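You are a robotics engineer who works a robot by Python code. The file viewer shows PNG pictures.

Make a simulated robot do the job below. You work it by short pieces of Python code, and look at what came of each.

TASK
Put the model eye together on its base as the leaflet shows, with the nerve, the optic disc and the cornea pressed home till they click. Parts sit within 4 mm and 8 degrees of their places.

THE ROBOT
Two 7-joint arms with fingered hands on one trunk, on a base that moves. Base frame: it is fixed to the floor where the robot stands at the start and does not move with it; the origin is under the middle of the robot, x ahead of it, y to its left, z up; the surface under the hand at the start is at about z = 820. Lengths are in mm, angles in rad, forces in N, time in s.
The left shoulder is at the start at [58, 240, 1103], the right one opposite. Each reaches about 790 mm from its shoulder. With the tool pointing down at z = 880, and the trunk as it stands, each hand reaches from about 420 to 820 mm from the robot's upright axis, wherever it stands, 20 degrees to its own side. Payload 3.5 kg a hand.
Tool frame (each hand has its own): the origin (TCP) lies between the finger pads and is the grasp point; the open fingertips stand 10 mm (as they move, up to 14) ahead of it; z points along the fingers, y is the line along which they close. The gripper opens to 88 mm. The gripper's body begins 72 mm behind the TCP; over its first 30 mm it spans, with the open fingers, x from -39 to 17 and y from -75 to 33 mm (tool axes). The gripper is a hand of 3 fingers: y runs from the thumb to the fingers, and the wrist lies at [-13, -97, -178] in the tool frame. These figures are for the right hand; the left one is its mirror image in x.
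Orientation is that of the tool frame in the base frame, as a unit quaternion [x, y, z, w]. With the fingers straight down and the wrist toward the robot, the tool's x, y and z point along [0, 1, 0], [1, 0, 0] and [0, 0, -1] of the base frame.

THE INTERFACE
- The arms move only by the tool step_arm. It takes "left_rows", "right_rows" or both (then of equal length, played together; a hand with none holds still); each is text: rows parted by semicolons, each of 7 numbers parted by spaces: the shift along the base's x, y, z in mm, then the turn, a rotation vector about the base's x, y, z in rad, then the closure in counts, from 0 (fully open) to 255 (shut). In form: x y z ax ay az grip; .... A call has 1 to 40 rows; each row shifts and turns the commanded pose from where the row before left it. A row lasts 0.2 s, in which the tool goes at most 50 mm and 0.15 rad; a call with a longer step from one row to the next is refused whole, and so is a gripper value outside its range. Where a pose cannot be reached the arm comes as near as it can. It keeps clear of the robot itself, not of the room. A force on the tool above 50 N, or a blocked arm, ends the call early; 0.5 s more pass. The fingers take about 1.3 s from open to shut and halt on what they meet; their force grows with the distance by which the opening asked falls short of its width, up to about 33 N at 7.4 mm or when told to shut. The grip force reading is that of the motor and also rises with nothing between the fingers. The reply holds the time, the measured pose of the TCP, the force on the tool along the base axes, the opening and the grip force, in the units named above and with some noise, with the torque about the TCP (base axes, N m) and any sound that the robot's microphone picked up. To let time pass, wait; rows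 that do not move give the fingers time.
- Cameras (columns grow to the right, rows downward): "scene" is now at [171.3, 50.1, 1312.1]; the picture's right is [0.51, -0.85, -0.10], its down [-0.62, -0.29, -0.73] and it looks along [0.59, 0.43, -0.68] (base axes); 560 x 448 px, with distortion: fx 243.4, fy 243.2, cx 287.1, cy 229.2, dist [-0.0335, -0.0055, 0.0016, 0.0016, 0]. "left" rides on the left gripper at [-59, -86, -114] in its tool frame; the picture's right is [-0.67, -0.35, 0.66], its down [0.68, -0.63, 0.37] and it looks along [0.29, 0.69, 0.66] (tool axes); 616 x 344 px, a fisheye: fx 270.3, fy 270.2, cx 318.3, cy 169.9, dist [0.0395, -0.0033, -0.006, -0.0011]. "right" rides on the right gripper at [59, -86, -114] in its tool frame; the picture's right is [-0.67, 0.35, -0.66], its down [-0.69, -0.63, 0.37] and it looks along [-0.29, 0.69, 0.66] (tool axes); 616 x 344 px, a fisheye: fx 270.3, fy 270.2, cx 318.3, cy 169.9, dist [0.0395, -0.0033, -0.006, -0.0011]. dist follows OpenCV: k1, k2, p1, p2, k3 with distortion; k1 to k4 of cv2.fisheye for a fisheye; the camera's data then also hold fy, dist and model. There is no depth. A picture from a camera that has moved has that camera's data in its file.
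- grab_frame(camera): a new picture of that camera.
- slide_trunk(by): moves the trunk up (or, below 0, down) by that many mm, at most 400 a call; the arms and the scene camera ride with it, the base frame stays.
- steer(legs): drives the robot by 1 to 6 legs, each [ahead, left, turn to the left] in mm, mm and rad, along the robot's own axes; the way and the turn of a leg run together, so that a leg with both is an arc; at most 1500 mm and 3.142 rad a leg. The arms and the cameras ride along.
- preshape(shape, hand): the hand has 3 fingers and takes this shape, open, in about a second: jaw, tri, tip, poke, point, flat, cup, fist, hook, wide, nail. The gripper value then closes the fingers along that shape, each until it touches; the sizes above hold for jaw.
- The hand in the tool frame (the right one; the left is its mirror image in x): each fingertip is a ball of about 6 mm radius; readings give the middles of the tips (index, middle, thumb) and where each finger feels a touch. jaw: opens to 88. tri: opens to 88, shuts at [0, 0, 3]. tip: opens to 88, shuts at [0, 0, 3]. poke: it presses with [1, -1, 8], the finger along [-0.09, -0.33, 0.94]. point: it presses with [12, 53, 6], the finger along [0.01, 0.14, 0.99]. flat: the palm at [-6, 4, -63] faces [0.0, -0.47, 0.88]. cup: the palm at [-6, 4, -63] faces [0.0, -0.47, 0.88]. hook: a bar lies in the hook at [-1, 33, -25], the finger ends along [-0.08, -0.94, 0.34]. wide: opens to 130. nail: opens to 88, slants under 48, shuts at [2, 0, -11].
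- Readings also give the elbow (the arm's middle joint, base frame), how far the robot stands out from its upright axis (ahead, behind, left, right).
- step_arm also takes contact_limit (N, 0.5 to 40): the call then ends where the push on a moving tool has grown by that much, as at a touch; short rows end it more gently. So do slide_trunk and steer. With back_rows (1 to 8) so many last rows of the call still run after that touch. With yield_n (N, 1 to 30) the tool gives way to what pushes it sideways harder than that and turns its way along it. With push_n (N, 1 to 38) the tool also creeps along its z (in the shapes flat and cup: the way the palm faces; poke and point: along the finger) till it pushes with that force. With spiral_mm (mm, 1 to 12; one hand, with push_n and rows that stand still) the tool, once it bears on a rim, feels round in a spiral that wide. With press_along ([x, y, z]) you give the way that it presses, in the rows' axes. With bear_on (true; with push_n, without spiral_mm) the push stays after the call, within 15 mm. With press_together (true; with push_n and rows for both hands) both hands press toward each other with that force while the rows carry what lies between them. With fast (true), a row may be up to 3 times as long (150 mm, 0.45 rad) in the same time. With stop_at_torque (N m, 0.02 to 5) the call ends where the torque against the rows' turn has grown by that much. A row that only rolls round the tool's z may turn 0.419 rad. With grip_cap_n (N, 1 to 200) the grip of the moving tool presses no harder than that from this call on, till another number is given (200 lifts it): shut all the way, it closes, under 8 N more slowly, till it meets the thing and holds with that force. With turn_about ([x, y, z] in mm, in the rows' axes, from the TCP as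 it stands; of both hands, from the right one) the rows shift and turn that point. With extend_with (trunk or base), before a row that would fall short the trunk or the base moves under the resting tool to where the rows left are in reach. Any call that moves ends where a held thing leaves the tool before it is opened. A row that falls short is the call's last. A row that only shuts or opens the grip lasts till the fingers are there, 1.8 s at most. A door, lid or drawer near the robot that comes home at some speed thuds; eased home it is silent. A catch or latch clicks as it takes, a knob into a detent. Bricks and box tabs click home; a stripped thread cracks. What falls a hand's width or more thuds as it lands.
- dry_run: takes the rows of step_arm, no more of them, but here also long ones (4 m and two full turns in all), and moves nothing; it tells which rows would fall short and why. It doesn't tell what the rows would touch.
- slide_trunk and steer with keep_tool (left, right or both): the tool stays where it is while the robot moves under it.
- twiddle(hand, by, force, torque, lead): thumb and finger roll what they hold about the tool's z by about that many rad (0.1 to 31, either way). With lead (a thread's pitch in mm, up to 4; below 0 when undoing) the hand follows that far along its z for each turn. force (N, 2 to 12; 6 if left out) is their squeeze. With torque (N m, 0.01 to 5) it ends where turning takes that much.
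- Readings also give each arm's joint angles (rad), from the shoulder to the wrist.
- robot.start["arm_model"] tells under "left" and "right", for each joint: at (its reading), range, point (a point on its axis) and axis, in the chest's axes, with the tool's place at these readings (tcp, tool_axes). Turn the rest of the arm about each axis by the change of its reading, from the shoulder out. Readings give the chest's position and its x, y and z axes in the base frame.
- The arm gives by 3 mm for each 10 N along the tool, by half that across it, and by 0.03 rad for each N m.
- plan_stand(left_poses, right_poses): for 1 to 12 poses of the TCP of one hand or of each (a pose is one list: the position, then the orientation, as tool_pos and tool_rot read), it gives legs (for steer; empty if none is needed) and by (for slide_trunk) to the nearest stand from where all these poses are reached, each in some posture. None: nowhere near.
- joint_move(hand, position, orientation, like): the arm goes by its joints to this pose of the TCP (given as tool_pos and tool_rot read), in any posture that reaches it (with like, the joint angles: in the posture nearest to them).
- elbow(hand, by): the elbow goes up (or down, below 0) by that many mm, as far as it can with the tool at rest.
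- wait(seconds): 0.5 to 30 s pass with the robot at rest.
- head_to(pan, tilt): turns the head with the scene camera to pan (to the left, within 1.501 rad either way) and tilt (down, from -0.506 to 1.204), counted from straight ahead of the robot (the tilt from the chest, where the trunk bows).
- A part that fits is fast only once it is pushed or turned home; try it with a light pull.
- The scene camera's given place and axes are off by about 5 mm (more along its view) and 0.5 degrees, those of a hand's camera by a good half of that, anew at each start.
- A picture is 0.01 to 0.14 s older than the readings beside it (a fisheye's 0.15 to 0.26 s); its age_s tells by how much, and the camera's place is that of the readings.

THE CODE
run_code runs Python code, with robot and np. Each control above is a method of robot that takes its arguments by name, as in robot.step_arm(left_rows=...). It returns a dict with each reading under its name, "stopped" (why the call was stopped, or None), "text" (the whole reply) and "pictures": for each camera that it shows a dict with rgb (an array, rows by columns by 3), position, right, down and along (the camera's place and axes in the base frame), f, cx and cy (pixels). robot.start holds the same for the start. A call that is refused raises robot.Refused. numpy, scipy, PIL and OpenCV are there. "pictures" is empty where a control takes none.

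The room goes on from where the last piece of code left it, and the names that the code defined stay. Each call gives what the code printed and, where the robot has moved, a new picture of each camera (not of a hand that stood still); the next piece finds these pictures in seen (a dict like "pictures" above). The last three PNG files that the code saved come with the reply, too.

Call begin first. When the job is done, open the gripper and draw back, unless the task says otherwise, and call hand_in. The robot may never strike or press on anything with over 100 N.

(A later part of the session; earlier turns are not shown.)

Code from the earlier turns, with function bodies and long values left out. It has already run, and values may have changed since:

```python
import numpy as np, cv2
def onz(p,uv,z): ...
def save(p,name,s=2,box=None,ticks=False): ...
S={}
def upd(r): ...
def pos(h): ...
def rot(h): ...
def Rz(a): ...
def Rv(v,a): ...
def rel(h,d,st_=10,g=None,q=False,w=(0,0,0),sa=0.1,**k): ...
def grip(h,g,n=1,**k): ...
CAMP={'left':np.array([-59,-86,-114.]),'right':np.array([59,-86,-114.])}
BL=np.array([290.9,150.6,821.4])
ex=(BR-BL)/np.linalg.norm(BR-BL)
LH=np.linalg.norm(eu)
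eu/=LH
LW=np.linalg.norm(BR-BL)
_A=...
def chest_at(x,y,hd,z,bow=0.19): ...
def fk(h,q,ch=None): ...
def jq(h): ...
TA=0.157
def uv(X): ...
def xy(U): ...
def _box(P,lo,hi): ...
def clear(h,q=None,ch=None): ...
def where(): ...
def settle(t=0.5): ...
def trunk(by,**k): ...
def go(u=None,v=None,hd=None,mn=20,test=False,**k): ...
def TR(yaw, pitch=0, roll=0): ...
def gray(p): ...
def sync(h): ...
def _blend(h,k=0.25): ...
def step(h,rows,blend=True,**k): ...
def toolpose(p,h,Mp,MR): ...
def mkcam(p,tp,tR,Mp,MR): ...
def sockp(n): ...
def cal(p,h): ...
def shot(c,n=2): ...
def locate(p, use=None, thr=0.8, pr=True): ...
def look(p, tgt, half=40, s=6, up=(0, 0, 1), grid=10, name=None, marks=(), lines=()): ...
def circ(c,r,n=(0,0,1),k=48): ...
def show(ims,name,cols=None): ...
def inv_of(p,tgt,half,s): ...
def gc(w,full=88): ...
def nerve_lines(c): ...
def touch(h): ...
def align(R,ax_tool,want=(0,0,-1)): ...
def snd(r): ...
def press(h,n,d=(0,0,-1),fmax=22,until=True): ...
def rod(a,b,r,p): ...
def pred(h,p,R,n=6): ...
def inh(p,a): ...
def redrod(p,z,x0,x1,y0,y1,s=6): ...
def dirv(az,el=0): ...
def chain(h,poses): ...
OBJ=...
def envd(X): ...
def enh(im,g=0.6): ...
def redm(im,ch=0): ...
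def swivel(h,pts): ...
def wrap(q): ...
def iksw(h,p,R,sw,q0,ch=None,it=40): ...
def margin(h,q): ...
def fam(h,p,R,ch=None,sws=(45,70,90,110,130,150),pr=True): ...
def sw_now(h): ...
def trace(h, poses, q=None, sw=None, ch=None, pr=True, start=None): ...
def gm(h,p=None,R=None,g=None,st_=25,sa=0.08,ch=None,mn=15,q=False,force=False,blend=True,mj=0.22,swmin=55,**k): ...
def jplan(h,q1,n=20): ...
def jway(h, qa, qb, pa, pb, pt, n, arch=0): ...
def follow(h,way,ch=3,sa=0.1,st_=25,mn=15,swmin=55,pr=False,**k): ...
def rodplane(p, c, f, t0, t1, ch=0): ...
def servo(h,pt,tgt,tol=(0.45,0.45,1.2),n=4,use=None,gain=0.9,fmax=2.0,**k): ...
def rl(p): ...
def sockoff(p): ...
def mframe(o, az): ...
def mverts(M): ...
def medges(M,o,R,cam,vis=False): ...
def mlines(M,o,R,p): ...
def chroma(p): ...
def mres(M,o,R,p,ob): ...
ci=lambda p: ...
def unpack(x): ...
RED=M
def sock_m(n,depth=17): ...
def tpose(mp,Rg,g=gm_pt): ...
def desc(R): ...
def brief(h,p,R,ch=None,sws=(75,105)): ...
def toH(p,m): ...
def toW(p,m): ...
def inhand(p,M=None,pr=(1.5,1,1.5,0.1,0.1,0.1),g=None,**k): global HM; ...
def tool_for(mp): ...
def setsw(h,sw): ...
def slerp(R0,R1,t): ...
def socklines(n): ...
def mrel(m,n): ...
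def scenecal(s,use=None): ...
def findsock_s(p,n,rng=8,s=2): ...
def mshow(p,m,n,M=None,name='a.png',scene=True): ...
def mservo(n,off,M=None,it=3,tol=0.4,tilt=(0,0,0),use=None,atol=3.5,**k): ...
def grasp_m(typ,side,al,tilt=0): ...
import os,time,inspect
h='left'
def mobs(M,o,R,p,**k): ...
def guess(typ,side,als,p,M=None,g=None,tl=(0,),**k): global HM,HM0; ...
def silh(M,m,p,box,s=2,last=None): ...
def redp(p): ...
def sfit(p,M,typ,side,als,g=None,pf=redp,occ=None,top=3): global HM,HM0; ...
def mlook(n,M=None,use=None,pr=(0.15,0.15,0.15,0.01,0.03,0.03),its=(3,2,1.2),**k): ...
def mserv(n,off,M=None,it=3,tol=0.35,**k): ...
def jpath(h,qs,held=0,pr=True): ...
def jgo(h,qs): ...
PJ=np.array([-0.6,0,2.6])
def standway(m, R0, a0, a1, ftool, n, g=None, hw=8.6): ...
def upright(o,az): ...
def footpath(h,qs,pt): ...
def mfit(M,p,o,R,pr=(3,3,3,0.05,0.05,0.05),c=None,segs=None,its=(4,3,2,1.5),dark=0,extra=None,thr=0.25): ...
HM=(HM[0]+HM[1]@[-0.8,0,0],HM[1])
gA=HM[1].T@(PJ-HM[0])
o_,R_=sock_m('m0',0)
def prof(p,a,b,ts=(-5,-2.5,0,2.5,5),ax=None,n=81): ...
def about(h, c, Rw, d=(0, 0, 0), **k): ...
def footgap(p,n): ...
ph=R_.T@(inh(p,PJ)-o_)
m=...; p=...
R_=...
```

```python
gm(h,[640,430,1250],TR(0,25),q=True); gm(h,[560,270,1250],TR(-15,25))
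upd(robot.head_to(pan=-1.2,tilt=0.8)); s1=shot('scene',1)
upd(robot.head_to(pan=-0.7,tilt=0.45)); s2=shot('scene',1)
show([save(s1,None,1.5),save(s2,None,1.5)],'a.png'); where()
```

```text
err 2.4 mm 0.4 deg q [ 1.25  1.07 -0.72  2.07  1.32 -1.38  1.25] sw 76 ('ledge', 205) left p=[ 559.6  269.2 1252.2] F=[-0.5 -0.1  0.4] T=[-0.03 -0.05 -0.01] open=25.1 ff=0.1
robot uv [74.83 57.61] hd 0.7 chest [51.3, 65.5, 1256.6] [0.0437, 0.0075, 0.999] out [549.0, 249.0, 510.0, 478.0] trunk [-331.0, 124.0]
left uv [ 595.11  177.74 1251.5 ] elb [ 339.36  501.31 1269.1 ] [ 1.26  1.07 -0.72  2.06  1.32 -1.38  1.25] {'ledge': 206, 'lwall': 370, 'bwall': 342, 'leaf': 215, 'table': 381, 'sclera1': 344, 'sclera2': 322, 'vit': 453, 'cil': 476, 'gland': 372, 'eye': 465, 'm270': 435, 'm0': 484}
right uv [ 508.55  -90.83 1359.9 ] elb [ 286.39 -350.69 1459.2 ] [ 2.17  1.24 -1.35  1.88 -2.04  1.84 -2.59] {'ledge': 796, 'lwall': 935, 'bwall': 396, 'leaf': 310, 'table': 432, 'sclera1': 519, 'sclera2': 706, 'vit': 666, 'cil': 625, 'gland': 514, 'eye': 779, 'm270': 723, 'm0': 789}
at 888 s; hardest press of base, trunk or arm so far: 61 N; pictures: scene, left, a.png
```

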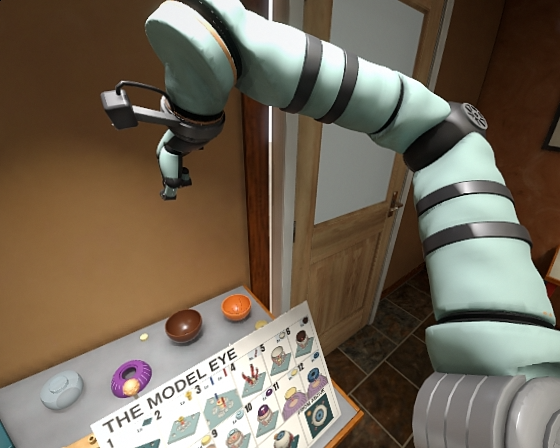

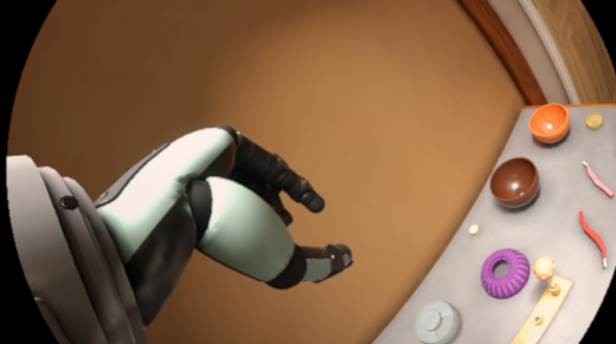

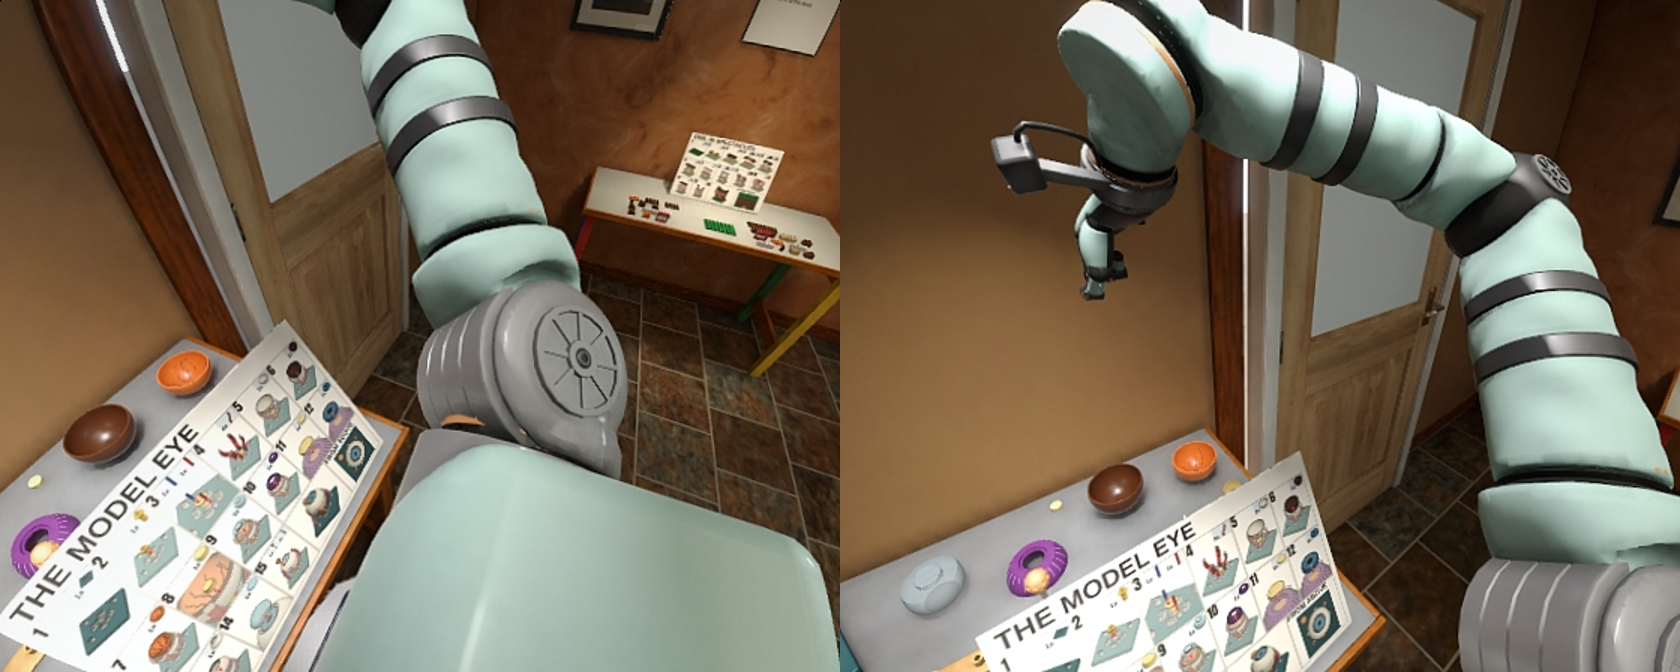

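```python
go(u=20); go(v=-760)
upd(robot.head_to(pan=0.0,tilt=0.7)); s1=shot('scene',1)
upd(robot.head_to(pan=0.8,tilt=0.6)); s2=shot('scene',1)
show([save(s1,None,1.5),save(s2,None,1.5)],'a.png'); where()
for q in([0,0.15,0,0.3,0,0,0],[-0.5,0.2,0,1.2,0,0,0],[-0.7,0.2,0,1.8,0,0,0],[-0.3,0.15,0,0.8,0,0,0]):
    p_,R_,pts=fk('right',np.array(q,float),chest_at(0,0,0,1255,0.04)); print(q,p_,R_[:,2],'elb',pts[3],'wr',pts[5],'cam',p_+R_@CAMP['right'])
```

```text
way [20.   57.61  0.69] {'col': 36}
at [19.55 57.65  0.8 ]
way [  19.55 -760.      0.8 ] {'legs': 62}
at [  19.16 -757.11    0.06]
robot uv [  19.07 -756.99] hd 0.1 chest [120.9, -747.8, 1256.7] [0.0437, 0.0072, 0.999] out [548.0, 257.0, 510.0, 478.0] trunk [-331.0, 123.0]
left uv [ 535.02 -641.85 1253.6 ] elb [ 282.41 -318.88 1269.1 ] [ 1.26  1.07 -0.72  2.06  1.33 -1.39  1.25] {'ledge': 956, 'lwall': 1186, 'bwall': 399, 'leaf': 183, 'table': 383, 'sclera1': 570, 'sclera2': 778, 'vit': 711, 'cil': 609, 'gland': 512, 'eye': 881, 'm270': 833, 'm0': 918}
right uv [ 447.35 -910.44 1360.2 ] elb [  224.85 -1171.77  1456.4 ] [ 2.17  1.24 -1.35  1.88 -2.04  1.85 -2.59] {'ledge': 1557, 'lwall': 1751, 'bwall': 456, 'leaf': 636, 'table': 741, 'sclera1': 1161, 'sclera2': 1376, 'vit': 1221, 'cil': 1100, 'gland': 1041, 'eye': 1425, 'm270': 1365, 'm0': 1450}
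[0, 0.15, 0, 0.3, 0, 0, 0] [ 151.79 -344.37  473.78] [-0.37 -0.14 -0.92] elb [  82.1  -285.81  955.19] wr [ 128.45 -327.42  674.64] cam [ 114.31 -265.87  601.47]
[-0.5, 0.2, 0, 1.2, 0, 0, 0] [ 180.87 -378.87  577.94] [ 0.02 -0.21 -0.98] elb [ -73.53 -293.26  987.82] wr [  80.1  -350.37  751.75] cam [  95.1  -294.15  674.57]
[-0.7, 0.2, 0, 1.8, 0, 0, 0] [ 269.01 -356.97  742.5 ] [ 0.41 -0.23 -0.89] elb [-128.29 -284.09 1019.78] wr [ 107.57 -333.31  863.14] cam [ 147.51 -277.38  795.18]
[-0.3, 0.15, 0, 0.8, 0, 0, 0] [ 153.72 -349.66  508.06] [-0.18 -0.15 -0.97] elb [ -12.8  -284.18  964.17] wr [  89.75 -329.88  699.62] cam [  91.81 -269.12  624.48]
at 898 s; hardest press of base, trunk or arm so far: 61 N; pictures: scene, right, left, a.png
```

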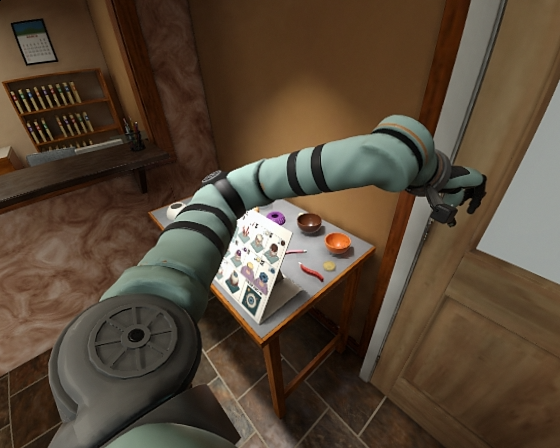

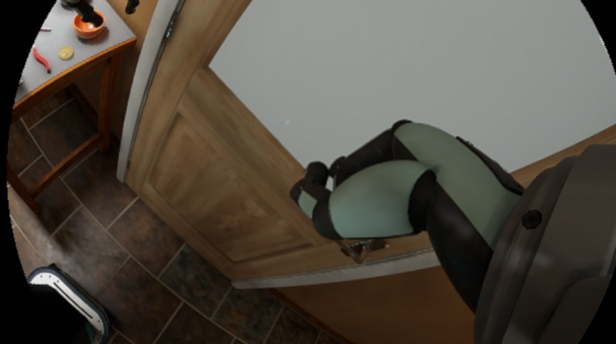

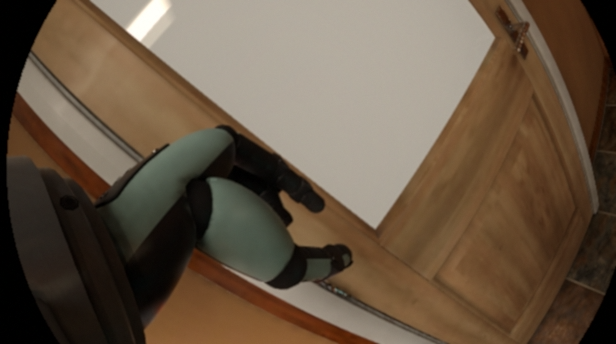

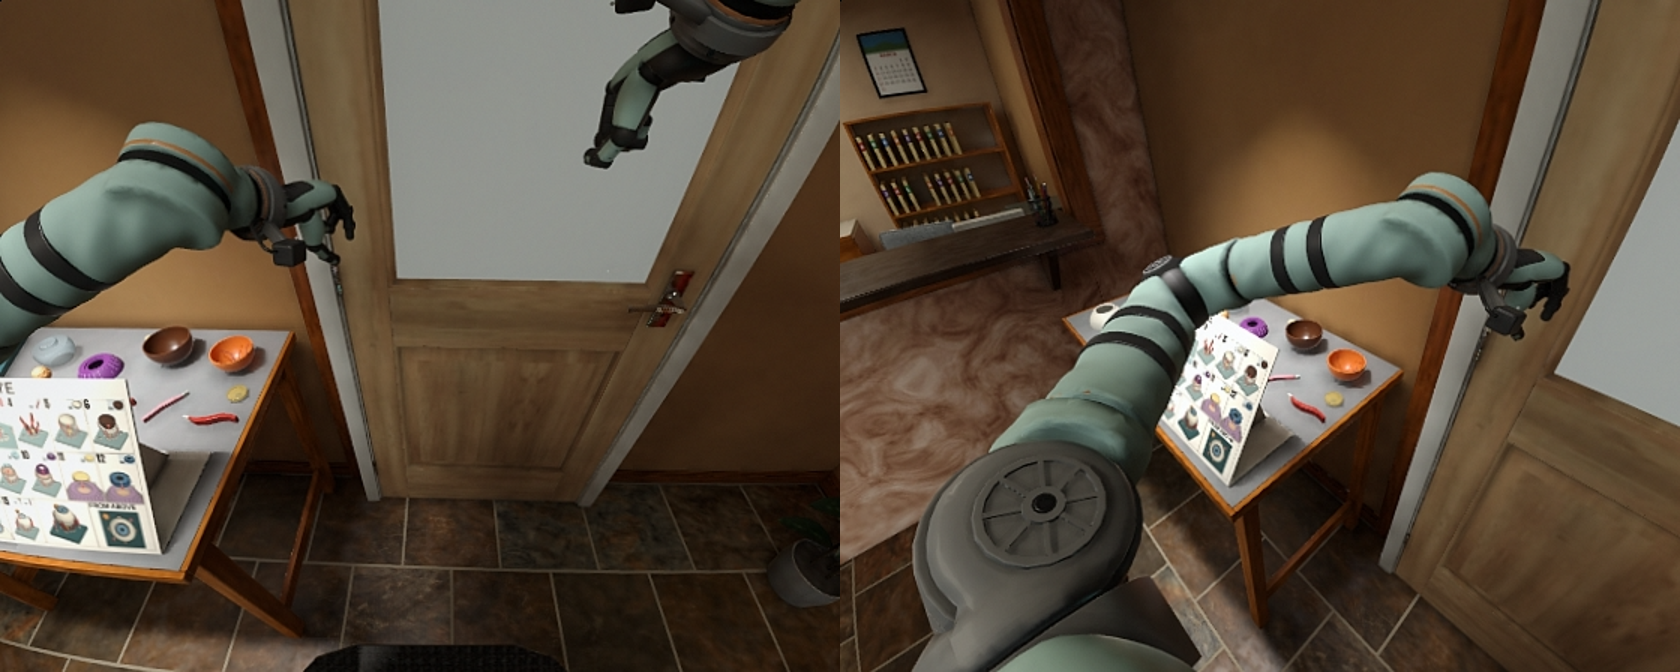

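```python
for n_,u_ in dict(frameL=(374,501),door=(480,499),frameR=(587,506),skirtb=(700,484),legFR=(296,637),legBR=(330,493),pot=(790,607)).items(): print(n_,uv(onz(s1,np.array(u_)/1.5,0)))
for n_,u_ in dict(frameL=(1392-840,572),legFR=(1258-840,620)).items(): print(n_,uv(onz(s2,np.array(u_)/1.5,0)))
for n_,u_ in dict(cornerFR=(188,578),cornerBR=(294,332),easelBR=(212,452),leafBR=(163,552)).items(): print(n_,uv(onz(s1,np.array(u_)/1.5,822)))
ch0=chest_at(0,0,0,1255,0.04)
for q in([-0.5,0.0,0,1.0,0,0,0],[-0.8,0.0,0,1.3,0,0,0],[-0.8,0.05,0.0,1.2,1.57,0,0],[-0.8,0.05,0.0,1.2,-1.57,0,0],[-0.6,0.05,0.0,0.7,0,0,0]):
    p_,R_,pts=fk('right',np.array(q,float),ch0); print(q,p_,R_[:,2],'elb',pts[3],'wr',pts[5],'cam',p_+R_@CAMP['right'])
```

```text
frameL [ 767.76 -526.91    0.  ]
door [ 777.14 -958.49    0.  ]
frameR [  745.72 -1388.17     0.  ]
skirtb [  831.52 -1904.78    -0.  ]
legFR [ 315.95 -321.85    0.  ]
legBR [ 799.8  -340.65    0.  ]
pot [  369.57 -2001.       0.  ]
frameL [ 785.76 -557.86   -0.  ]
legFR [ 330.77 -318.65    0.  ]
cornerFR [ 275.96 -374.19  822.  ]
cornerBR [ 867.51 -384.36  822.  ]
easelBR [ 499.98 -318.12  822.  ]
leafBR [ 312.52 -313.78  822.  ]
[-0.5, 0.0, 0, 1.0, 0, 0, 0] [ 105.03 -263.2   522.9 ] [-0.16 -0.02 -0.99] elb [ -68.1  -233.86  980.3 ] wr [  37.5  -259.11  714.21] cam [  47.84 -190.66  646.76]
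[-0.8, 0.0, 0, 1.3, 0, 0, 0] [  28.76 -286.45  576.53] [-0.16 -0.06 -0.99] elb [-144.72 -219.54 1029.82] wr [ -39.5  -266.95  766.63] cam [ -24.03 -203.29  695.57]
[-0.8, 0.05, 0.0, 1.2, 1.57, 0, 0] [  19.46 -292.28  577.24] [ 0.39  0.44 -0.81] elb [-147.59 -234.23 1031.47] wr [ -70.13 -283.21  759.09] cam [  21.59 -272.67  730.49]
[-0.8, 0.05, 0.0, 1.2, -1.57, 0, 0] [ -14.13 -347.43  574.92] [ 0.19 -0.73 -0.65] elb [-147.59 -234.23 1031.47] wr [ -70.11 -283.28  759.11] cam [-120.04 -314.74  682.56]
[-0.6, 0.05, 0.0, 0.7, 0, 0, 0] [-116.73 -276.13  506.9 ] [-0.53 -0.01 -0.85] elb [ -97.58 -244.7   995.46] wr [-104.41 -271.28  709.39] cam [-119.61 -202.81  642.87]
at 898 s; hardest press of base, trunk or arm so far: 61 N; pictures: none, as the robot has not moved
```

```python
pr_=shot('right',1); save(pr_,'a.png',2,ticks=True); save(s1,'b.png',2,ticks=True)
for n_,u_,z_ in(('chor',(168,343),868),('ret',(232,350),865),('lens',(238,394),830)): print(n_,uv(onz(s1,np.array(u_)/1.5,z_)))
print(uv([785,20,0]),uv([785,-155,0]),uv([692,-208,0]))
for n_,u_,z_ in(('frameL',(122,181),0),('door',(190,243),0),('frameR',(236,288),0),('cornerBR',(137,39),822),('lens',(66,54),830)): print(n_,uv(onz(pr_,u_,z_)))
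print(s1['position'],s1['along'],S['robot x, y, heading'])
```

```text
chor [ 773.72 -101.9   868.  ]
ret [ 751.46 -274.65  865.  ]
lens [ 643.26 -319.3   830.  ]
[ 778.47 -102.99    0.  ] [ 751.11 -275.83    0.  ] [ 650.97 -313.64    0.  ]
frameL [ 786.74 -536.21    0.  ]
door [  791.98 -1030.45    -0.  ]
frameR [  749.49 -1389.68     0.  ]
cornerBR [ 874.74 -384.72  822.  ]
lens [ 650.99 -320.78  830.  ]
[ 235.6 -730.  1470.1] [ 0.73  0.12 -0.68] [137.2, -744.7, 0.158]
at 898 s; hardest press of base, trunk or arm so far: 61 N; pictures: scene, a.png, b.png
```

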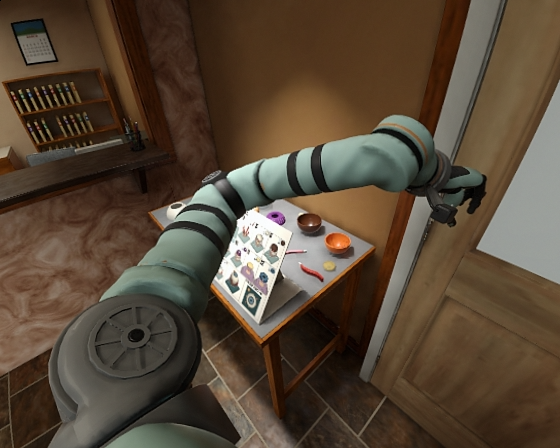

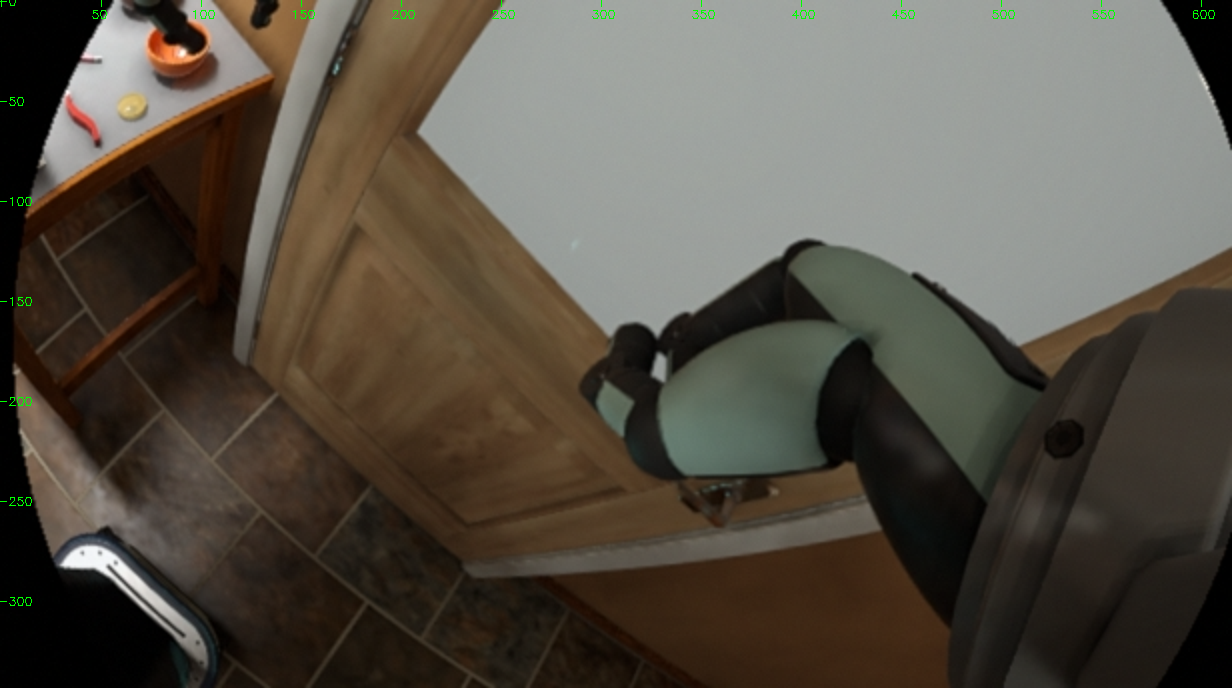

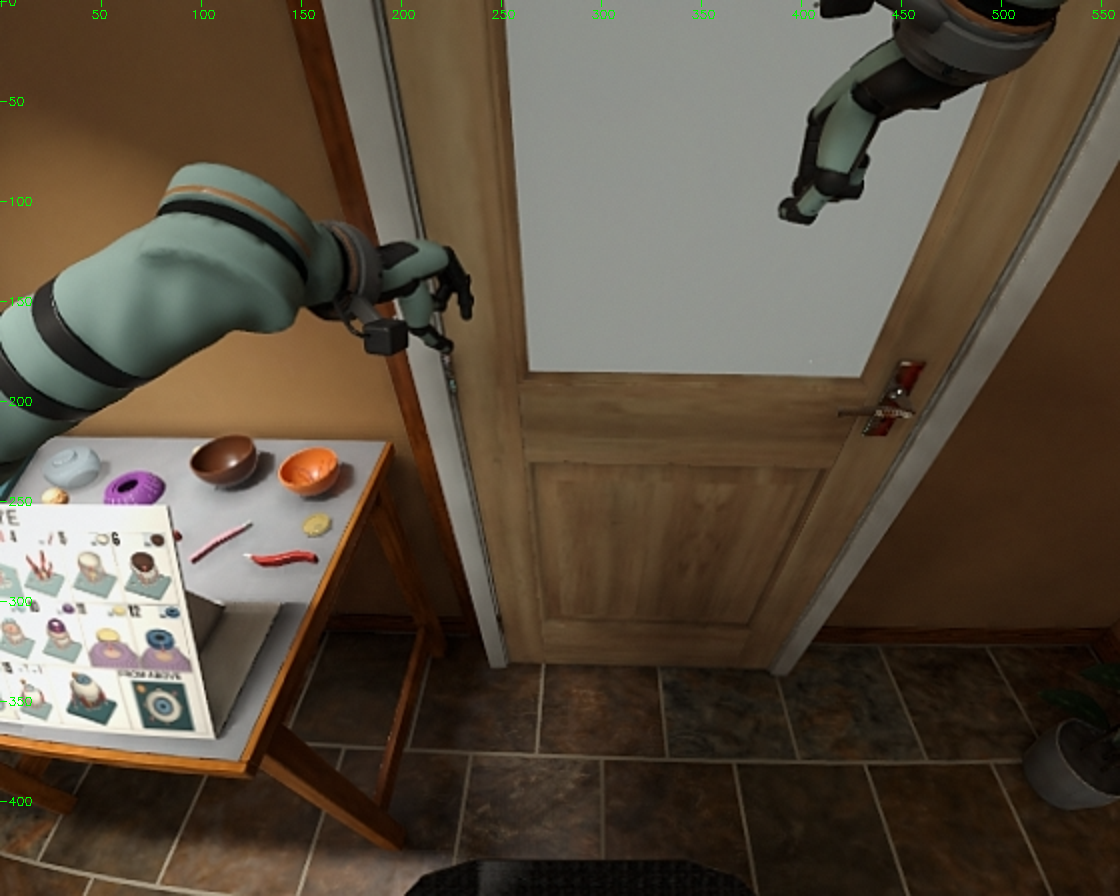

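```python
OBJ.update({'chor':([783,20],56,875),'ret':([785,-155],52,870)})
def envd(X):
    X=np.atleast_2d(X); U=uv(X); d={}
    d['ledge']=_box(U,[-2000,685,1020],[540,1200,1070])
    d['lwall']=935-U[:,1]; d['bwall']=886+0.032*U[:,1]-U[:,0]
    d['door']=np.minimum(_box(U,[765,-1420,0],[1000,-505,2200]),_box(U,[830,-520,0],[1000,-420,2200]))
    L=X-BL; a=np.clip(L@ex,0,LW); b=np.clip(L@eu,0,LH); d['leaf']=np.linalg.norm(L-a[:,None]*ex-b[:,None]*eu,axis=1)
    d['easel']=np.minimum(_box(U,[440,-200,820],[505,-20,900]),_box(U,[420,-170,820],[480,-50,1000]))
    U2=U.copy(); U2[:,0]-=0.03*U[:,1]; d['table']=_box(U2,[287,-385,740],[886,635,820])
    for k,(c,r,z) in OBJ.items(): d[k]=np.hypot(np.maximum(0,np.linalg.norm(X[:,:2]-c,axis=1)-r),np.maximum(0,X[:,2]-z))
    return d
def bodyd(u,v,hd):
    R=Rz(hd)[:2,:2]; t=np.linspace(-1,1,15)
    def rim(a,b,c): return np.array([[a,b*s] for s in t]+[[-c,b*s] for s in t]+[[a*s,b] for s in t]+[[a*s,-b] for s in t])@R.T+[u,v]
    col=rim(192,135,190); sk=rim(240,215,250); c2=col.copy(); c2[:,0]-=0.03*col[:,1]
    d={'col':int(_box(c2,[287,-385],[886,635]).min())}
    d['legs']=int(min(_box(sk,[a-35,b-35],[a+35,b+35]).min() for a,b in((345,-340),(820,-340),(375,580),(850,580))))
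    d['legs']=min(d['legs'],int(_box(sk,[345,-360],[820,-320]).min()))
    d['wall']=int(min((860+0.032*sk[:,1]-sk[:,0]).min(),(935-sk[:,1]).min(),_box(sk,[765,-1420],[1000,-505]).min()))
    return d
print(bodyd(75,58,0.7))
qh=np.array([-0.5,0.08,0,1.0,0,0,0]); q0=jq('right')
qs=[q0+(qh-q0)*t_ for t_ in(0.33,0.66,1)]
jpath('right',qs)
for q in qs: print(q,uv(fk('right',q)[0]))
```

```text
{'col': 16, 'legs': 150, 'wall': 537}
  to [ 599.79 -666.68 1224.88] y az 29 z az 123 el -2 dev 12 zmin 1225 {'ledge': 1445, 'lwall': 1687, 'bwall': 373, 'door': 276, 'leaf': 452, 'easel': 624, 'table': 546, 'sclera1': 1000, 'sclera2': 1224, 'vit': 1022, 'cil': 885, 'gland': 852, 'eye': 1249, 'm270': 1192, 'm0': 1280, 'chor': 742, 'ret': 606} ('door', 186) m 0.92
  to [ 733.47 -788.33  973.5 ] y az 110 z az 22 el 15 dev 45 zmin 974 {'ledge': 1441, 'lwall': 1684, 'bwall': 254, 'door': 161, 'leaf': 446, 'easel': 616, 'table': 512, 'sclera1': 995, 'sclera2': 1219, 'vit': 1004, 'cil': 865, 'gland': 840, 'eye': 1237, 'm270': 1179, 'm0': 1267, 'chor': 710, 'ret': 559} ('door', 128) m 0.88
  to [  238.17 -1045.81   527.04] y az 2 z az -144 el -79 dev 129 zmin 527 {'ledge': 1580, 'lwall': 1828, 'bwall': 256, 'door': 163, 'leaf': 599, 'easel': 703, 'table': 530, 'sclera1': 1101, 'sclera2': 1330, 'vit': 1082, 'cil': 930, 'gland': 941, 'eye': 1331, 'm270': 1279, 'm0': 1368, 'chor': 760, 'ret': 592} ('door', 128) m 0.48
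[ 1.29  0.86 -0.91  1.59 -1.36  1.24 -1.74] [ 488.17 -752.26 1224.88]
[ 0.41  0.48 -0.46  1.3  -0.69  0.63 -0.88] [ 601.19 -893.32  973.5 ]
[-0.5   0.08  0.    1.    0.    0.    0.  ] [   71.72 -1070.19   527.04]
at 898 s; hardest press of base, trunk or arm so far: 61 N; pictures: none, as the robot has not moved
```

```python
qs[0]=np.array([1.3,1.12,-0.9,1.55,-1.36,1.24,-1.74]); qs[1]=np.array([0.35,0.55,-0.46,1.3,-0.69,0.63,-0.88])
jpath('right',qs,pr=False); print([uv(fk('right',q)[0]) for q in qs])
jgo('right',qs); where()
```

```text
[array([ 547.87, -870.68, 1251.44]), array([ 589.04, -936.85,  941.12]), array([   71.72, -1070.19,   527.04])]
right p=[ 676.  -775.  1250.7] F=[1.1 0.1 0.2] T=[ 0.   -0.01 -0.02] open=0.0 ff=0.1
[1.339, 1.148, -0.934, 1.56, -1.318, 1.225, -1.742] [462.0, -1145.1, 1283.5]
right p=[ 726.1 -832.   931.9] F=[-0.7  0.   0.7] T=[ 0.   -0.01 -0.01] open=0.0 ff=0.0
[0.347, 0.565, -0.475, 1.318, -0.649, 0.618, -0.901] [336.8, -1098.8, 1006.5]
right p=[  234.  -1045.4   520. ] F=[ 0.9 -0.2  0. ] T=[-0.02  0.    0.  ] open=0.0 ff=0.1
[-0.504, 0.086, -0.009, 1.004, 0.082, 0.002, -0.07] [59.5, -1020.8, 979.5]
robot uv [  19.09 -756.89] hd 0.1 chest [118.6, -747.6, 1249.5] [0.0467, 0.0078, 0.9989] out [548.0, 257.0, 509.0, 343.0] trunk [-325.0, 130.0]
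left uv [ 534.86 -641.62 1253.4 ] elb [ 282.46 -319.9  1263.6 ] [ 1.28  1.08 -0.72  2.06  1.35 -1.39  1.25] {'ledge': 956, 'lwall': 1186, 'bwall': 368, 'door': 266, 'leaf': 182, 'easel': 268, 'table': 379, 'sclera1': 569, 'sclera2': 777, 'vit': 710, 'cil': 607, 'gland': 511, 'eye': 880, 'm270': 833, 'm0': 918, 'chor': 555, 'ret': 510}
right uv [   67.67 -1069.13   520.  ] elb [ -100.84 -1017.55   979.5 ] [-0.5   0.09 -0.01  1.    0.08  0.   -0.07] {'ledge': 1623, 'lwall': 1865, 'bwall': 757, 'door': 668, 'leaf': 718, 'easel': 881, 'table': 626, 'sclera1': 1190, 'sclera2': 1431, 'vit': 1347, 'cil': 1196, 'gland': 1162, 'eye': 1561, 'm270': 1517, 'm0': 1607, 'chor': 1086, 'ret': 948}
at 905 s; hardest press of base, trunk or arm so far: 61 N; pictures: scene, right
```

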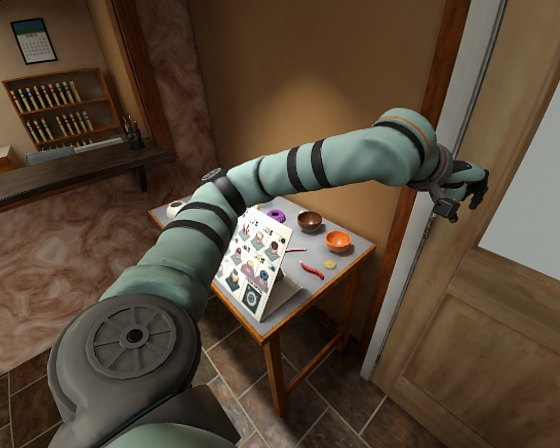

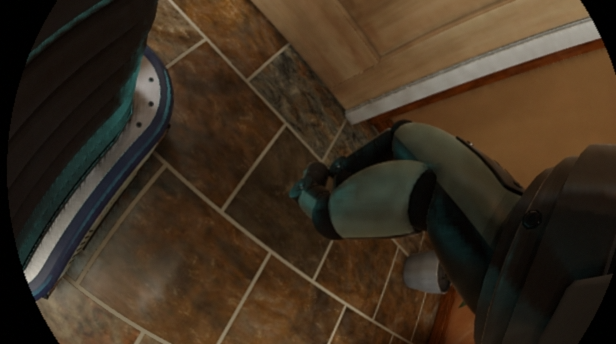

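```python
def chest_uv(u,v,hd,z):
    R=Rz(hd+np.degrees(TA)); a=np.interp(z,[1122,1255,1380],[26,-19,-35]); b=np.interp(z,[1122,1255,1380],[0.173,0.045,0.0])
    return xy([u,v,z])+R@np.array([a,0,0]),R@Rv([0,1,0],np.degrees(b))
def standtest(u,v,hd,z,poses,sws=(60,85,110),pr=False):
    ch=chest_uv(u,v,hd,z); b=bodyd(u,v,hd); cr=min(clear('right',None,ch).values()); out=[]
    if min(b.values())<18 or cr<35: return None
    for p_,R_ in poses:
        best=(-999,None)
        for sw in sws:
            q,e=iksw('left',p_,R_,sw,[1.0,1.1,-0.8,1.6,1.5,-1.2,0.8],ch)
            if e>0.01: continue
            c={k:x for k,x in clear('left',q,ch).items() if k!='table'}; c=min(c.items(),key=lambda x:x[1]); mg=margin('left',q).min(); sc=min(c[1],mg*130,80)
            if sc>best[0]: best=(sc,sw,q.round(2),round(float(mg),2),c)
        out.append(best)
        if pr: print('   ',best)
    return out
tg={'C':([587,40,835],TR(67)),'D':([612,-200,835],TR(21)),'pk':([632,-65,832],TR(61))}
t0=time.time(); res=[]
for hd in(30,45,60,75):
    for u in(330,400,470):
        for v in np.arange(-600,-720,-10):
            if min(bodyd(u,v,hd).values())>=25: break
        for z in(1190,1255,1330):
            o=standtest(u,v,hd,z,list(tg.values()))
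            if o: res.append((hd,u,v,z,[int(x[0]) for x in o]))
print(time.time()-t0)
for r_ in res: print(r_)
```

```text
1.4707915782928467
(30, 330, np.int64(-700), 1190, [-39, -38, -29])
(30, 330, np.int64(-700), 1255, [-40, -41, -31])
(30, 330, np.int64(-700), 1330, [-39, -42, -30])
(30, 400, np.int64(-700), 1190, [-41, -38, -29])
(30, 400, np.int64(-700), 1255, [-37, -42, -30])
(30, 400, np.int64(-700), 1330, [-39, -42, -29])
(45, 400, np.int64(-710), 1190, [-37, -39, -30])
(45, 400, np.int64(-710), 1255, [-35, -42, -32])
(45, 400, np.int64(-710), 1330, [-33, -44, -29])
(60, 330, np.int64(-700), 1190, [-33, -40, -30])
(60, 330, np.int64(-700), 1255, [-999, -43, -31])
(60, 330, np.int64(-700), 1330, [-999, -45, -999])
(60, 400, np.int64(-710), 1190, [-34, -39, -30])
(60, 400, np.int64(-710), 1255, [-42, -43, -29])
(60, 400, np.int64(-710), 1330, [-999, -44, -39])
(75, 330, np.int64(-660), 1190, [-999, -41, -30])
(75, 330, np.int64(-660), 1255, [-999, -44, -999])
(75, 330, np.int64(-660), 1330, [-999, -44, -999])
at 905 s; hardest press of base, trunk or arm so far: 61 N; pictures: none, as the robot has not moved
```

```python
def bestq(p_,R_,ch,sws=(55,80,105,125),bs=(-1,1)):
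    best=(-999,)
    for b in bs:
        for sw in sws:
            for q5,q7 in((1.5,0.8),(1.8,-2)) if b<0 else((-1.5,1),(-1.8,-1)):
                q,e=iksw('left',p_,R_,sw,[1.0,1.1,-0.8,1.6,q5,1.4*b,q7],ch); q[4:]=wrap(q[4:])
                if e>0.01 or q[3]<0: continue
                c=min({k:x for k,x in clear('left',q,ch).items() if k!='table'}.items(),key=lambda x:x[1]); mg=margin('left',q).min(); sc=min(c[1],mg*130,80)
                if sc>best[0]: best=(int(sc),sw,q.round(2),round(float(mg),2),c)
                break
    return best
stands=[]
for hd in(0,20,40,60,80):
    for u in(330,400,470):
        for v in np.arange(-600,-760,-10):
            if min(bodyd(u,v,hd).values())>=25: break
        for z in(1190,1300):
            if min(bodyd(u,v,hd).values())>=25 and min(clear('right',None,chest_uv(u,v,hd,z)).values())>35: stands.append((u,int(v),hd,z))
print(stands)
t0=time.time()
for nm,(p_,az) in {'C':([587,40,835],67),'D':([612,-200,835],21),'pk':([632,-65,832],61)}.items():
    res=[]
    for a_ in(az,az-180):
        for ro in(-45,-22,0,22,45):
            for s_ in stands:
                b=bestq(np.array(p_,float),TR(a_,0,ro),chest_uv(*s_))
                if b[0]>15: res.append((b[0],a_,ro,s_,b[1:]))
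    res.sort(key=lambda x:-x[0]); print(nm,len(res),time.time()-t0)
    for r_ in res[:12]: print('  ',r_)
```

```text
[(330, -620, 0, 1190), (330, -620, 0, 1300), (400, -620, 0, 1190), (400, -620, 0, 1300), (470, -620, 0, 1190), (470, -620, 0, 1300), (330, -670, 20, 1190), (330, -670, 20, 1300), (400, -670, 20, 1190), (400, -670, 20, 1300), (330, -720, 40, 1190), (330, -720, 40, 1300), (400, -710, 40, 1190), (400, -710, 40, 1300), (330, -700, 60, 1190), (330, -700, 60, 1300), (400, -720, 60, 1190), (400, -720, 60, 1300), (330, -650, 80, 1190), (330, -650, 80, 1300)]
C 4 58.71284317970276
   (36, 67, 45, (400, -620, 0, 1300), (125, array([ 0.36,  1.28, -1.32,  1.67,  1.07, -1.87,  2.31]), 0.69, ('leaf', 36)))
   (34, 67, 45, (470, -620, 0, 1300), (125, array([-0.03,  1.31, -1.  ,  1.81,  0.92, -1.92,  2.32]), 0.68, ('leaf', 34)))
   (29, 67, 45, (330, -620, 0, 1300), (125, array([ 0.63,  1.19, -1.52,  1.48,  1.18, -1.78,  2.22]), 0.78, ('leaf', 29)))
   (16, 67, 45, (400, -670, 20, 1300), (125, array([ 0.91,  0.97, -1.76,  1.28,  1.07, -1.61,  1.99]), 0.8, ('leaf', 16)))
D 56 93.88873863220215
   (72, -159, 22, (400, -620, 0, 1300), (125, array([ 0.56,  1.33, -1.48,  1.79, -1.53,  1.19, -0.03]), 0.72, ('chor', 72)))
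   (72, -159, 22, (470, -620, 0, 1300), (125, array([ 0.17,  1.39, -1.17,  1.95, -1.74,  1.2 ,  0.03]), 0.57, ('chor', 72)))
   (68, -159, 0, (330, -620, 0, 1300), (125, array([ 1.  ,  1.1 , -1.83,  1.65,  2.25, -1.3 , -2.05]), 0.62, ('ret', 68)))
   (68, -159, 0, (400, -620, 0, 1300), (125, array([ 0.85,  1.22, -1.77,  1.88,  2.03, -1.23, -1.93]), 0.63, ('ret', 68)))
   (68, -159, 0, (400, -670, 20, 1300), (125, array([ 1.16,  0.88, -1.95,  1.52,  2.28, -1.42, -2.17]), 0.59, ('ret', 68)))
   (64, -159, 22, (330, -620, 0, 1300), (125, array([ 0.8 ,  1.22, -1.64,  1.58, -1.37,  1.26, -0.15]), 0.92, ('leaf', 64)))
   (61, -159, -22, (330, -620, 0, 1300), (125, array([ 1.1 ,  0.9 , -1.95,  1.59,  2.22, -1.49, -1.58]), 0.61, ('ret', 61)))
   (61, -159, -22, (400, -620, 0, 1300), (105, array([ 0.69,  1.04, -1.52,  1.83,  1.99, -1.77, -1.29]), 0.69, ('ret', 61)))
   (61, -159, -22, (470, -620, 0, 1300), (105, array([ 0.53,  1.11, -1.5 ,  2.01,  1.83, -1.74, -1.19]), 0.5, ('ret', 61)))
   (61, -159, -22, (330, -670, 20, 1300), (125, array([ 1.23,  0.54, -2.01,  1.17,  2.36, -1.71, -1.82]), 0.5, ('ret', 61)))
   (61, -159, -22, (400, -670, 20, 1300), (125, array([ 1.2 ,  0.7 , -2.03,  1.5 ,  2.19, -1.59, -1.69]), 0.53, ('ret', 61)))
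   (59, -159, 0, (470, -620, 0, 1300), (125, array([ 0.59,  1.31, -1.62,  2.05, -2.02,  1.23,  0.65]), 0.46, ('ret', 68)))
pk 32 144.45851349830627
   (58, -119, 0, (330, -620, 0, 1300), (125, array([ 0.68,  1.22, -1.43,  1.13, -1.34,  1.47,  0.18]), 1.09, ('leaf', 58)))
   (58, -119, 0, (400, -620, 0, 1300), (125, array([ 0.4 ,  1.36, -1.21,  1.4 , -1.43,  1.37,  0.28]), 1.12, ('chor', 58)))
   (58, -119, 0, (470, -620, 0, 1300), (125, array([ 0.01,  1.41, -0.86,  1.58,  2.33, -1.33, -2.07]), 0.53, ('chor', 58)))
   (44, -119, 0, (470, -620, 0, 1190), (125, array([-0.66,  1.62, -0.02,  1.9 ,  2.44, -1.44, -1.96]), 0.42, ('leaf', 44)))
   (42, 61, 22, (400, -620, 0, 1300), (125, array([ 0.5 ,  1.31, -1.54,  2.01,  0.86, -1.75,  2.68]), 0.32, ('leaf', 46)))
   (42, -119, 0, (400, -670, 20, 1300), (125, array([ 0.97,  0.87, -1.7 ,  0.76, -1.42,  1.69, -0.11]), 0.73, ('leaf', 42)))
   (40, 61, 22, (330, -620, 0, 1300), (125, array([ 0.78,  1.22, -1.72,  1.83,  0.98, -1.63,  2.6 ]), 0.4, ('leaf', 40)))
   (35, 61, 22, (470, -620, 0, 1300), (125, array([ 0.03,  1.33, -1.17,  2.12,  0.68, -1.83,  2.65]), 0.36, ('leaf', 35)))
   (35, -119, -22, (330, -620, 0, 1300), (125, array([ 0.82,  1.02, -1.58,  0.93, -1.59,  1.75,  0.35]), 0.89, ('chor', 35)))
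   (35, -119, -22, (400, -620, 0, 1300), (125, array([ 0.65,  1.21, -1.46,  1.28,  2.45, -1.6 , -1.65]), 0.41, ('chor', 35)))
   (35, -119, -22, (470, -620, 0, 1190), (125, array([ 0.06,  1.66, -0.73,  1.91,  2.4 , -1.65, -1.47]), 0.46, ('chor', 35)))
   (35, -119, -22, (470, -620, 0, 1300), (105, array([ 0.07,  1.2 , -0.72,  1.51,  2.19, -1.86, -1.43]), 0.68, ('leaf', 35)))
at 905 s; hardest press of base, trunk or arm so far: 61 N; pictures: none, as the robot has not moved
```

```python
for zc in(1300,1370):
    ch=chest_uv(400,-620,0,zc)
    for rel_ in((300,380),(280,440)):
        for z in(1160,1200):
            for yaz in(-150,-110):
                p_=xy([400+rel_[0],-620+rel_[1],z]); print(zc,rel_,z,yaz,bestq(p_,TR(yaz),ch,sws=(105,125),bs=(1,)))
ch=chest_uv(400,-620,0,1300)
print('C foot',[bestq(np.array([615,33,835.]),TR(-128,0,ro),ch,sws=(105,125),bs=(1,)) for ro in(0,20)])
print('D',[bestq(np.array([612,-200,835.]),TR(-159,0,ro),ch,sws=(105,125),bs=(1,)) for ro in(0,20)])
for nm,p_ in(('chor',[785,20,870]),('ret',[785,-155,865]),('lens',[692,-208,830]),('disc',[830,142,830])):
    for yaz in(-120,-90,-60,-20,20):
        print(nm,yaz,bestq(np.array(p_,float),TR(yaz),ch,sws=(105,125)))
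```

```text
1300 (300, 380) 1160 -150 (32, 105, array([ 1.37,  1.63, -1.4 ,  1.84, -1.72,  2.29,  0.04]), 0.57, ('bwall', 32))
1300 (300, 380) 1160 -110 (70, 105, array([ 0.98,  1.78, -1.03,  1.86, -1.32,  1.86,  0.74]), 0.66, ('bwall', 70))
1300 (300, 380) 1200 -150 (31, 105, array([ 1.59,  1.65, -1.55,  1.83, -1.72,  2.4 , -0.03]), 0.46, ('bwall', 31))
1300 (300, 380) 1200 -110 (70, 105, array([ 1.49,  1.82, -1.5 ,  1.85, -1.29,  1.94,  0.71]), 0.67, ('bwall', 70))
1300 (280, 440) 1160 -150 (52, 105, array([ 1.14,  1.74, -1.2 ,  1.78, -1.9 ,  2.46, -0.24]), 0.41, ('bwall', 53))
1300 (280, 440) 1160 -110 (80, 105, array([ 0.3 ,  1.82, -0.39,  1.72, -1.43,  2.05,  0.5 ]), 0.74, ('bwall', 92))
1300 (280, 440) 1200 -150 (36, 105, array([ 1.5 ,  1.77, -1.5 ,  1.77, -1.94,  2.58, -0.34]), 0.28, ('bwall', 53))
1300 (280, 440) 1200 -110 (80, 105, array([ 0.52,  1.88, -0.54,  1.71, -1.41,  2.15,  0.46]), 0.68, ('bwall', 92))
1370 (300, 380) 1160 -150 (32, 105, array([ 1.09,  1.52, -1.28,  1.79, -1.75,  2.14,  0.1 ]), 0.72, ('bwall', 32))
1370 (300, 380) 1160 -110 (70, 105, array([ 0.75,  1.65, -0.95,  1.81, -1.38,  1.74,  0.76]), 0.7, ('bwall', 70))
1370 (300, 380) 1200 -150 (32, 105, array([ 1.24,  1.57, -1.34,  1.81, -1.74,  2.23,  0.06]), 0.63, ('bwall', 32))
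1370 (300, 380) 1200 -110 (70, 105, array([ 0.89,  1.71, -1.03,  1.82, -1.35,  1.81,  0.75]), 0.69, ('bwall', 70))
1370 (280, 440) 1160 -150 (53, 105, array([ 0.86,  1.61, -1.06,  1.73, -1.9 ,  2.28, -0.14]), 0.58, ('bwall', 53))
1370 (280, 440) 1160 -110 (80, 105, array([ 0.39,  1.69, -0.61,  1.69, -1.48,  1.91,  0.53]), 0.82, ('bwall', 92))
1370 (280, 440) 1200 -150 (53, 105, array([ 1.01,  1.67, -1.15,  1.75, -1.9 ,  2.38, -0.19]), 0.48, ('bwall', 53))
1370 (280, 440) 1200 -110 (80, 105, array([ 0.45,  1.76, -0.61,  1.7 , -1.45,  1.99,  0.52]), 0.81, ('bwall', 92))
C foot [(-14, 105, array([ 0.23,  1.18, -0.69,  0.97, -2.02,  1.91, -0.29]), 0.84, ('gland', -14)), (-32, 105, array([ 0.16,  1.15, -0.59,  0.8 , -1.83,  1.95, -0.69]), 0.76, ('gland', -32))]
D [(68, 125, array([ 0.85,  1.22, -1.77,  1.88, -1.79,  1.22,  0.54]), 0.63, ('ret', 68)), (72, 125, array([ 0.59,  1.33, -1.5 ,  1.8 , -1.55,  1.19,  0.02]), 0.71, ('ret', 72))]
chor -120 (-999,)
chor -90 (21, 125, array([ 0.83,  0.9 , -1.52,  0.2 , -1.17,  1.91,  0.  ]), 0.16, ('bwall', 28))
chor -60 (63, 125, array([ 0.68,  1.22, -1.36,  0.82, -0.8 ,  1.26,  0.75]), 0.78, ('chor', 63))
chor -20 (63, 125, array([ 0.45,  1.41, -1.18,  1.28, -0.58,  0.49,  1.56]), 1.15, ('chor', 63))
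chor 20 (63, 125, array([ 0.41,  1.47, -1.19,  1.58,  0.51, -0.35,  1.46]), 0.94, ('chor', 63))
ret -120 (5, 105, array([ 0.76,  1.08, -1.26,  1.28,  2.49, -1.53, -1.71]), 0.37, ('bwall', 5))
ret -90 (49, 105, array([ 0.59,  1.19, -1.12,  1.42,  2.43, -1.18, -1.48]), 0.43, ('bwall', 49))
ret -60 (63, 125, array([ 0.79,  1.35, -1.57,  1.61, -0.78,  0.51,  1.38]), 0.9, ('ret', 63))
ret -20 (63, 125, array([ 0.68,  1.41, -1.52,  1.87,  0.24, -0.26,  1.24]), 0.65, ('ret', 63))
ret 20 (63, 125, array([ 0.85,  1.32, -1.75,  2.02,  0.29, -1.01,  2.26]), 0.49, ('ret', 63))
lens -120 (29, 105, array([ 0.5 ,  1.16, -1.18,  1.65,  2.2 , -1.28, -1.63]), 0.67, ('ret', 29))
lens -90 (34, 125, array([ 0.66,  1.31, -1.54,  1.74,  2.37, -0.66, -1.66]), 0.49, ('ret', 34))
lens -60 (47, 125, array([ 0.42,  1.37, -1.36,  1.87,  2.04, -0.27, -1.23]), 0.64, ('ret', 47))
lens -20 (14, 125, array([ 0.25,  1.37, -1.3 ,  2.05, -0.14, -0.48,  1.5 ]), 0.46, ('leaf', 14))
lens 20 (29, 125, array([ 0.55,  1.25, -1.7 ,  2.16,  0.11, -1.3 ,  2.44]), 0.36, ('leaf', 29))
disc -120 (-999,)
disc -90 (-999,)
disc -60 (-999,)
disc -20 (-999,)
disc 20 (46, 105, array([ 0.54,  1.01, -0.93,  0.5 ,  2.36, -0.51, -0.69]), 0.47, ('chor', 46))
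at 905 s; hardest press of base, trunk or arm so far: 61 N; pictures: none, as the robot has not moved
```

```python
print(OBJ['gland'])
for s_ in((400,-620,0,1300),(470,-620,0,1300),(470,-620,0,1250)):
    ch=chest_uv(*s_)
    for yaz,pi_,ro in((42,0,0),(42,0,25),(42,0,45),(42,-15,30),(-138,-20,0),(-138,-20,-25),(-138,0,-35)):
        print(s_,yaz,pi_,ro,bestq(np.array([620,27,835.]),TR(yaz,pi_,ro),ch,sws=(105,125)))
for s_ in((75,58,0,1180),(75,0,0,1250)):
    ch=chest_uv(*s_)
    for yaz,pi_,ro in((-140,0,0),(-140,0,20),(-140,0,40)):
        print(s_,yaz,pi_,ro,bestq(np.array([541,77,835.]),TR(yaz,pi_,ro),ch,sws=(85,105,125)))
```

```text
([591, 159], 17, 955)
(400, -620, 0, 1300) 42 0 0 (-40, 125, array([-0.5 ,  1.36, -0.43,  1.78,  0.14, -0.6 ,  1.92]), 0.65, ('leaf', -40))
(400, -620, 0, 1300) 42 0 25 (-10, 125, array([-0.1 ,  1.39, -0.87,  1.87,  0.4 , -1.28,  1.99]), 0.65, ('leaf', -10))
(400, -620, 0, 1300) 42 0 45 (13, 125, array([ 0.26,  1.29, -1.28,  1.8 ,  0.64, -1.76,  2.1 ]), 0.71, ('leaf', 13))
(400, -620, 0, 1300) 42 -15 30 (31, 125, array([ 0.15,  1.43, -1.05,  1.8 ,  0.79, -1.26,  1.68]), 0.72, ('leaf', 31))
(400, -620, 0, 1300) -138 -20 0 (17, 125, array([ 0.17,  1.45, -0.95,  1.47,  2.04, -1.18, -2.34]), 0.66, ('gland', 17))
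(400, -620, 0, 1300) -138 -20 -25 (50, 125, array([ 0.5 ,  1.36, -1.31,  1.47,  1.86, -1.42, -1.69]), 1.0, ('chor', 50))
(400, -620, 0, 1300) -138 0 -35 (10, 105, array([ 0.47,  1.04, -1.02,  1.  ,  2.11, -2.17, -1.59]), 0.69, ('chor', 10))
(470, -620, 0, 1300) 42 0 0 (-40, 125, array([-0.82,  1.21, -0.16,  1.83,  0.02, -0.52,  1.8 ]), 0.33, ('leaf', -40))
(470, -620, 0, 1300) 42 0 25 (-16, 125, array([-0.54,  1.29, -0.49,  1.95,  0.22, -1.24,  1.9 ]), 0.57, ('leaf', -16))
(470, -620, 0, 1300) 42 0 45 (5, 125, array([-0.17,  1.27, -0.92,  1.91,  0.44, -1.78,  2.04]), 0.6, ('leaf', 5))
(470, -620, 0, 1300) 42 -15 30 (30, 125, array([-0.33,  1.4 , -0.64,  1.91,  0.63, -1.27,  1.65]), 0.6, ('leaf', 30))
(470, -620, 0, 1300) -138 -20 0 (17, 125, array([-0.29,  1.45, -0.54,  1.61,  1.9 , -1.16, -2.34]), 0.67, ('gland', 17))
(470, -620, 0, 1300) -138 -20 -25 (50, 125, array([ 0.11,  1.43, -0.97,  1.66,  1.71, -1.41, -1.64]), 0.86, ('chor', 50))
(470, -620, 0, 1300) -138 0 -35 (10, 105, array([ 0.18,  1.14, -0.8 ,  1.29,  2.02, -2.17, -1.51]), 0.69, ('chor', 10))
(470, -620, 0, 1250) 42 0 0 (-43, 125, array([-1.02,  1.23,  0.08,  1.98,  0.16, -0.53,  1.69]), 0.13, ('leaf', -43))
(470, -620, 0, 1250) 42 0 25 (-23, 125, array([-0.75,  1.36, -0.23,  2.11,  0.3 , -1.27,  1.86]), 0.4, ('leaf', -23))
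(470, -620, 0, 1250) 42 0 45 (-4, 125, array([-0.32,  1.38, -0.72,  2.1 ,  0.51, -1.85,  2.03]), 0.42, ('leaf', -4))
(470, -620, 0, 1250) 42 -15 30 (23, 125, array([-0.56,  1.49, -0.34,  2.07,  0.72, -1.31,  1.63]), 0.45, ('leaf', 23))
(470, -620, 0, 1250) -138 -20 0 (17, 125, array([-0.56,  1.54, -0.22,  1.75,  1.96, -1.22, -2.3 ]), 0.6, ('gland', 17))
(470, -620, 0, 1250) -138 -20 -25 (50, 125, array([-0.04,  1.56, -0.76,  1.82,  1.78, -1.48, -1.6 ]), 0.69, ('chor', 50))
(470, -620, 0, 1250) -138 0 -35 (10, 105, array([ 0.1 ,  1.26, -0.66,  1.5 ,  2.16, -2.3 , -1.36]), 0.56, ('chor', 10))
(75, 58, 0, 1180) -140 0 0 (-14, 85, array([ 1.45, -0.03, -1.32,  0.36,  2.62, -1.87, -1.42]), 0.24, ('gland', -14))
(75, 58, 0, 1180) -140 0 20 (-33, 85, array([ 1.32,  0.32, -1.34,  1.01,  2.45, -1.35, -1.64]), 0.41, ('gland', -33))
(75, 58, 0, 1180) -140 0 40 (-11, 85, array([ 1.21,  0.49, -1.34,  1.25,  2.44, -0.99, -2.04]), 0.42, ('gland', -11))
(75, 0, 0, 1250) -140 0 0 (-999,)
(75, 0, 0, 1250) -140 0 20 (-33, 85, array([ 1.16,  0.24, -1.34,  0.68,  2.52, -1.45, -1.92]), 0.35, ('gland', -33))
(75, 0, 0, 1250) -140 0 40 (-11, 85, array([ 1.04,  0.41, -1.33,  0.93,  2.59, -1.16, -2.32]), 0.27, ('gland', -11))
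at 905 s; hardest press of base, trunk or arm so far: 61 N; pictures: none, as the robot has not moved
```

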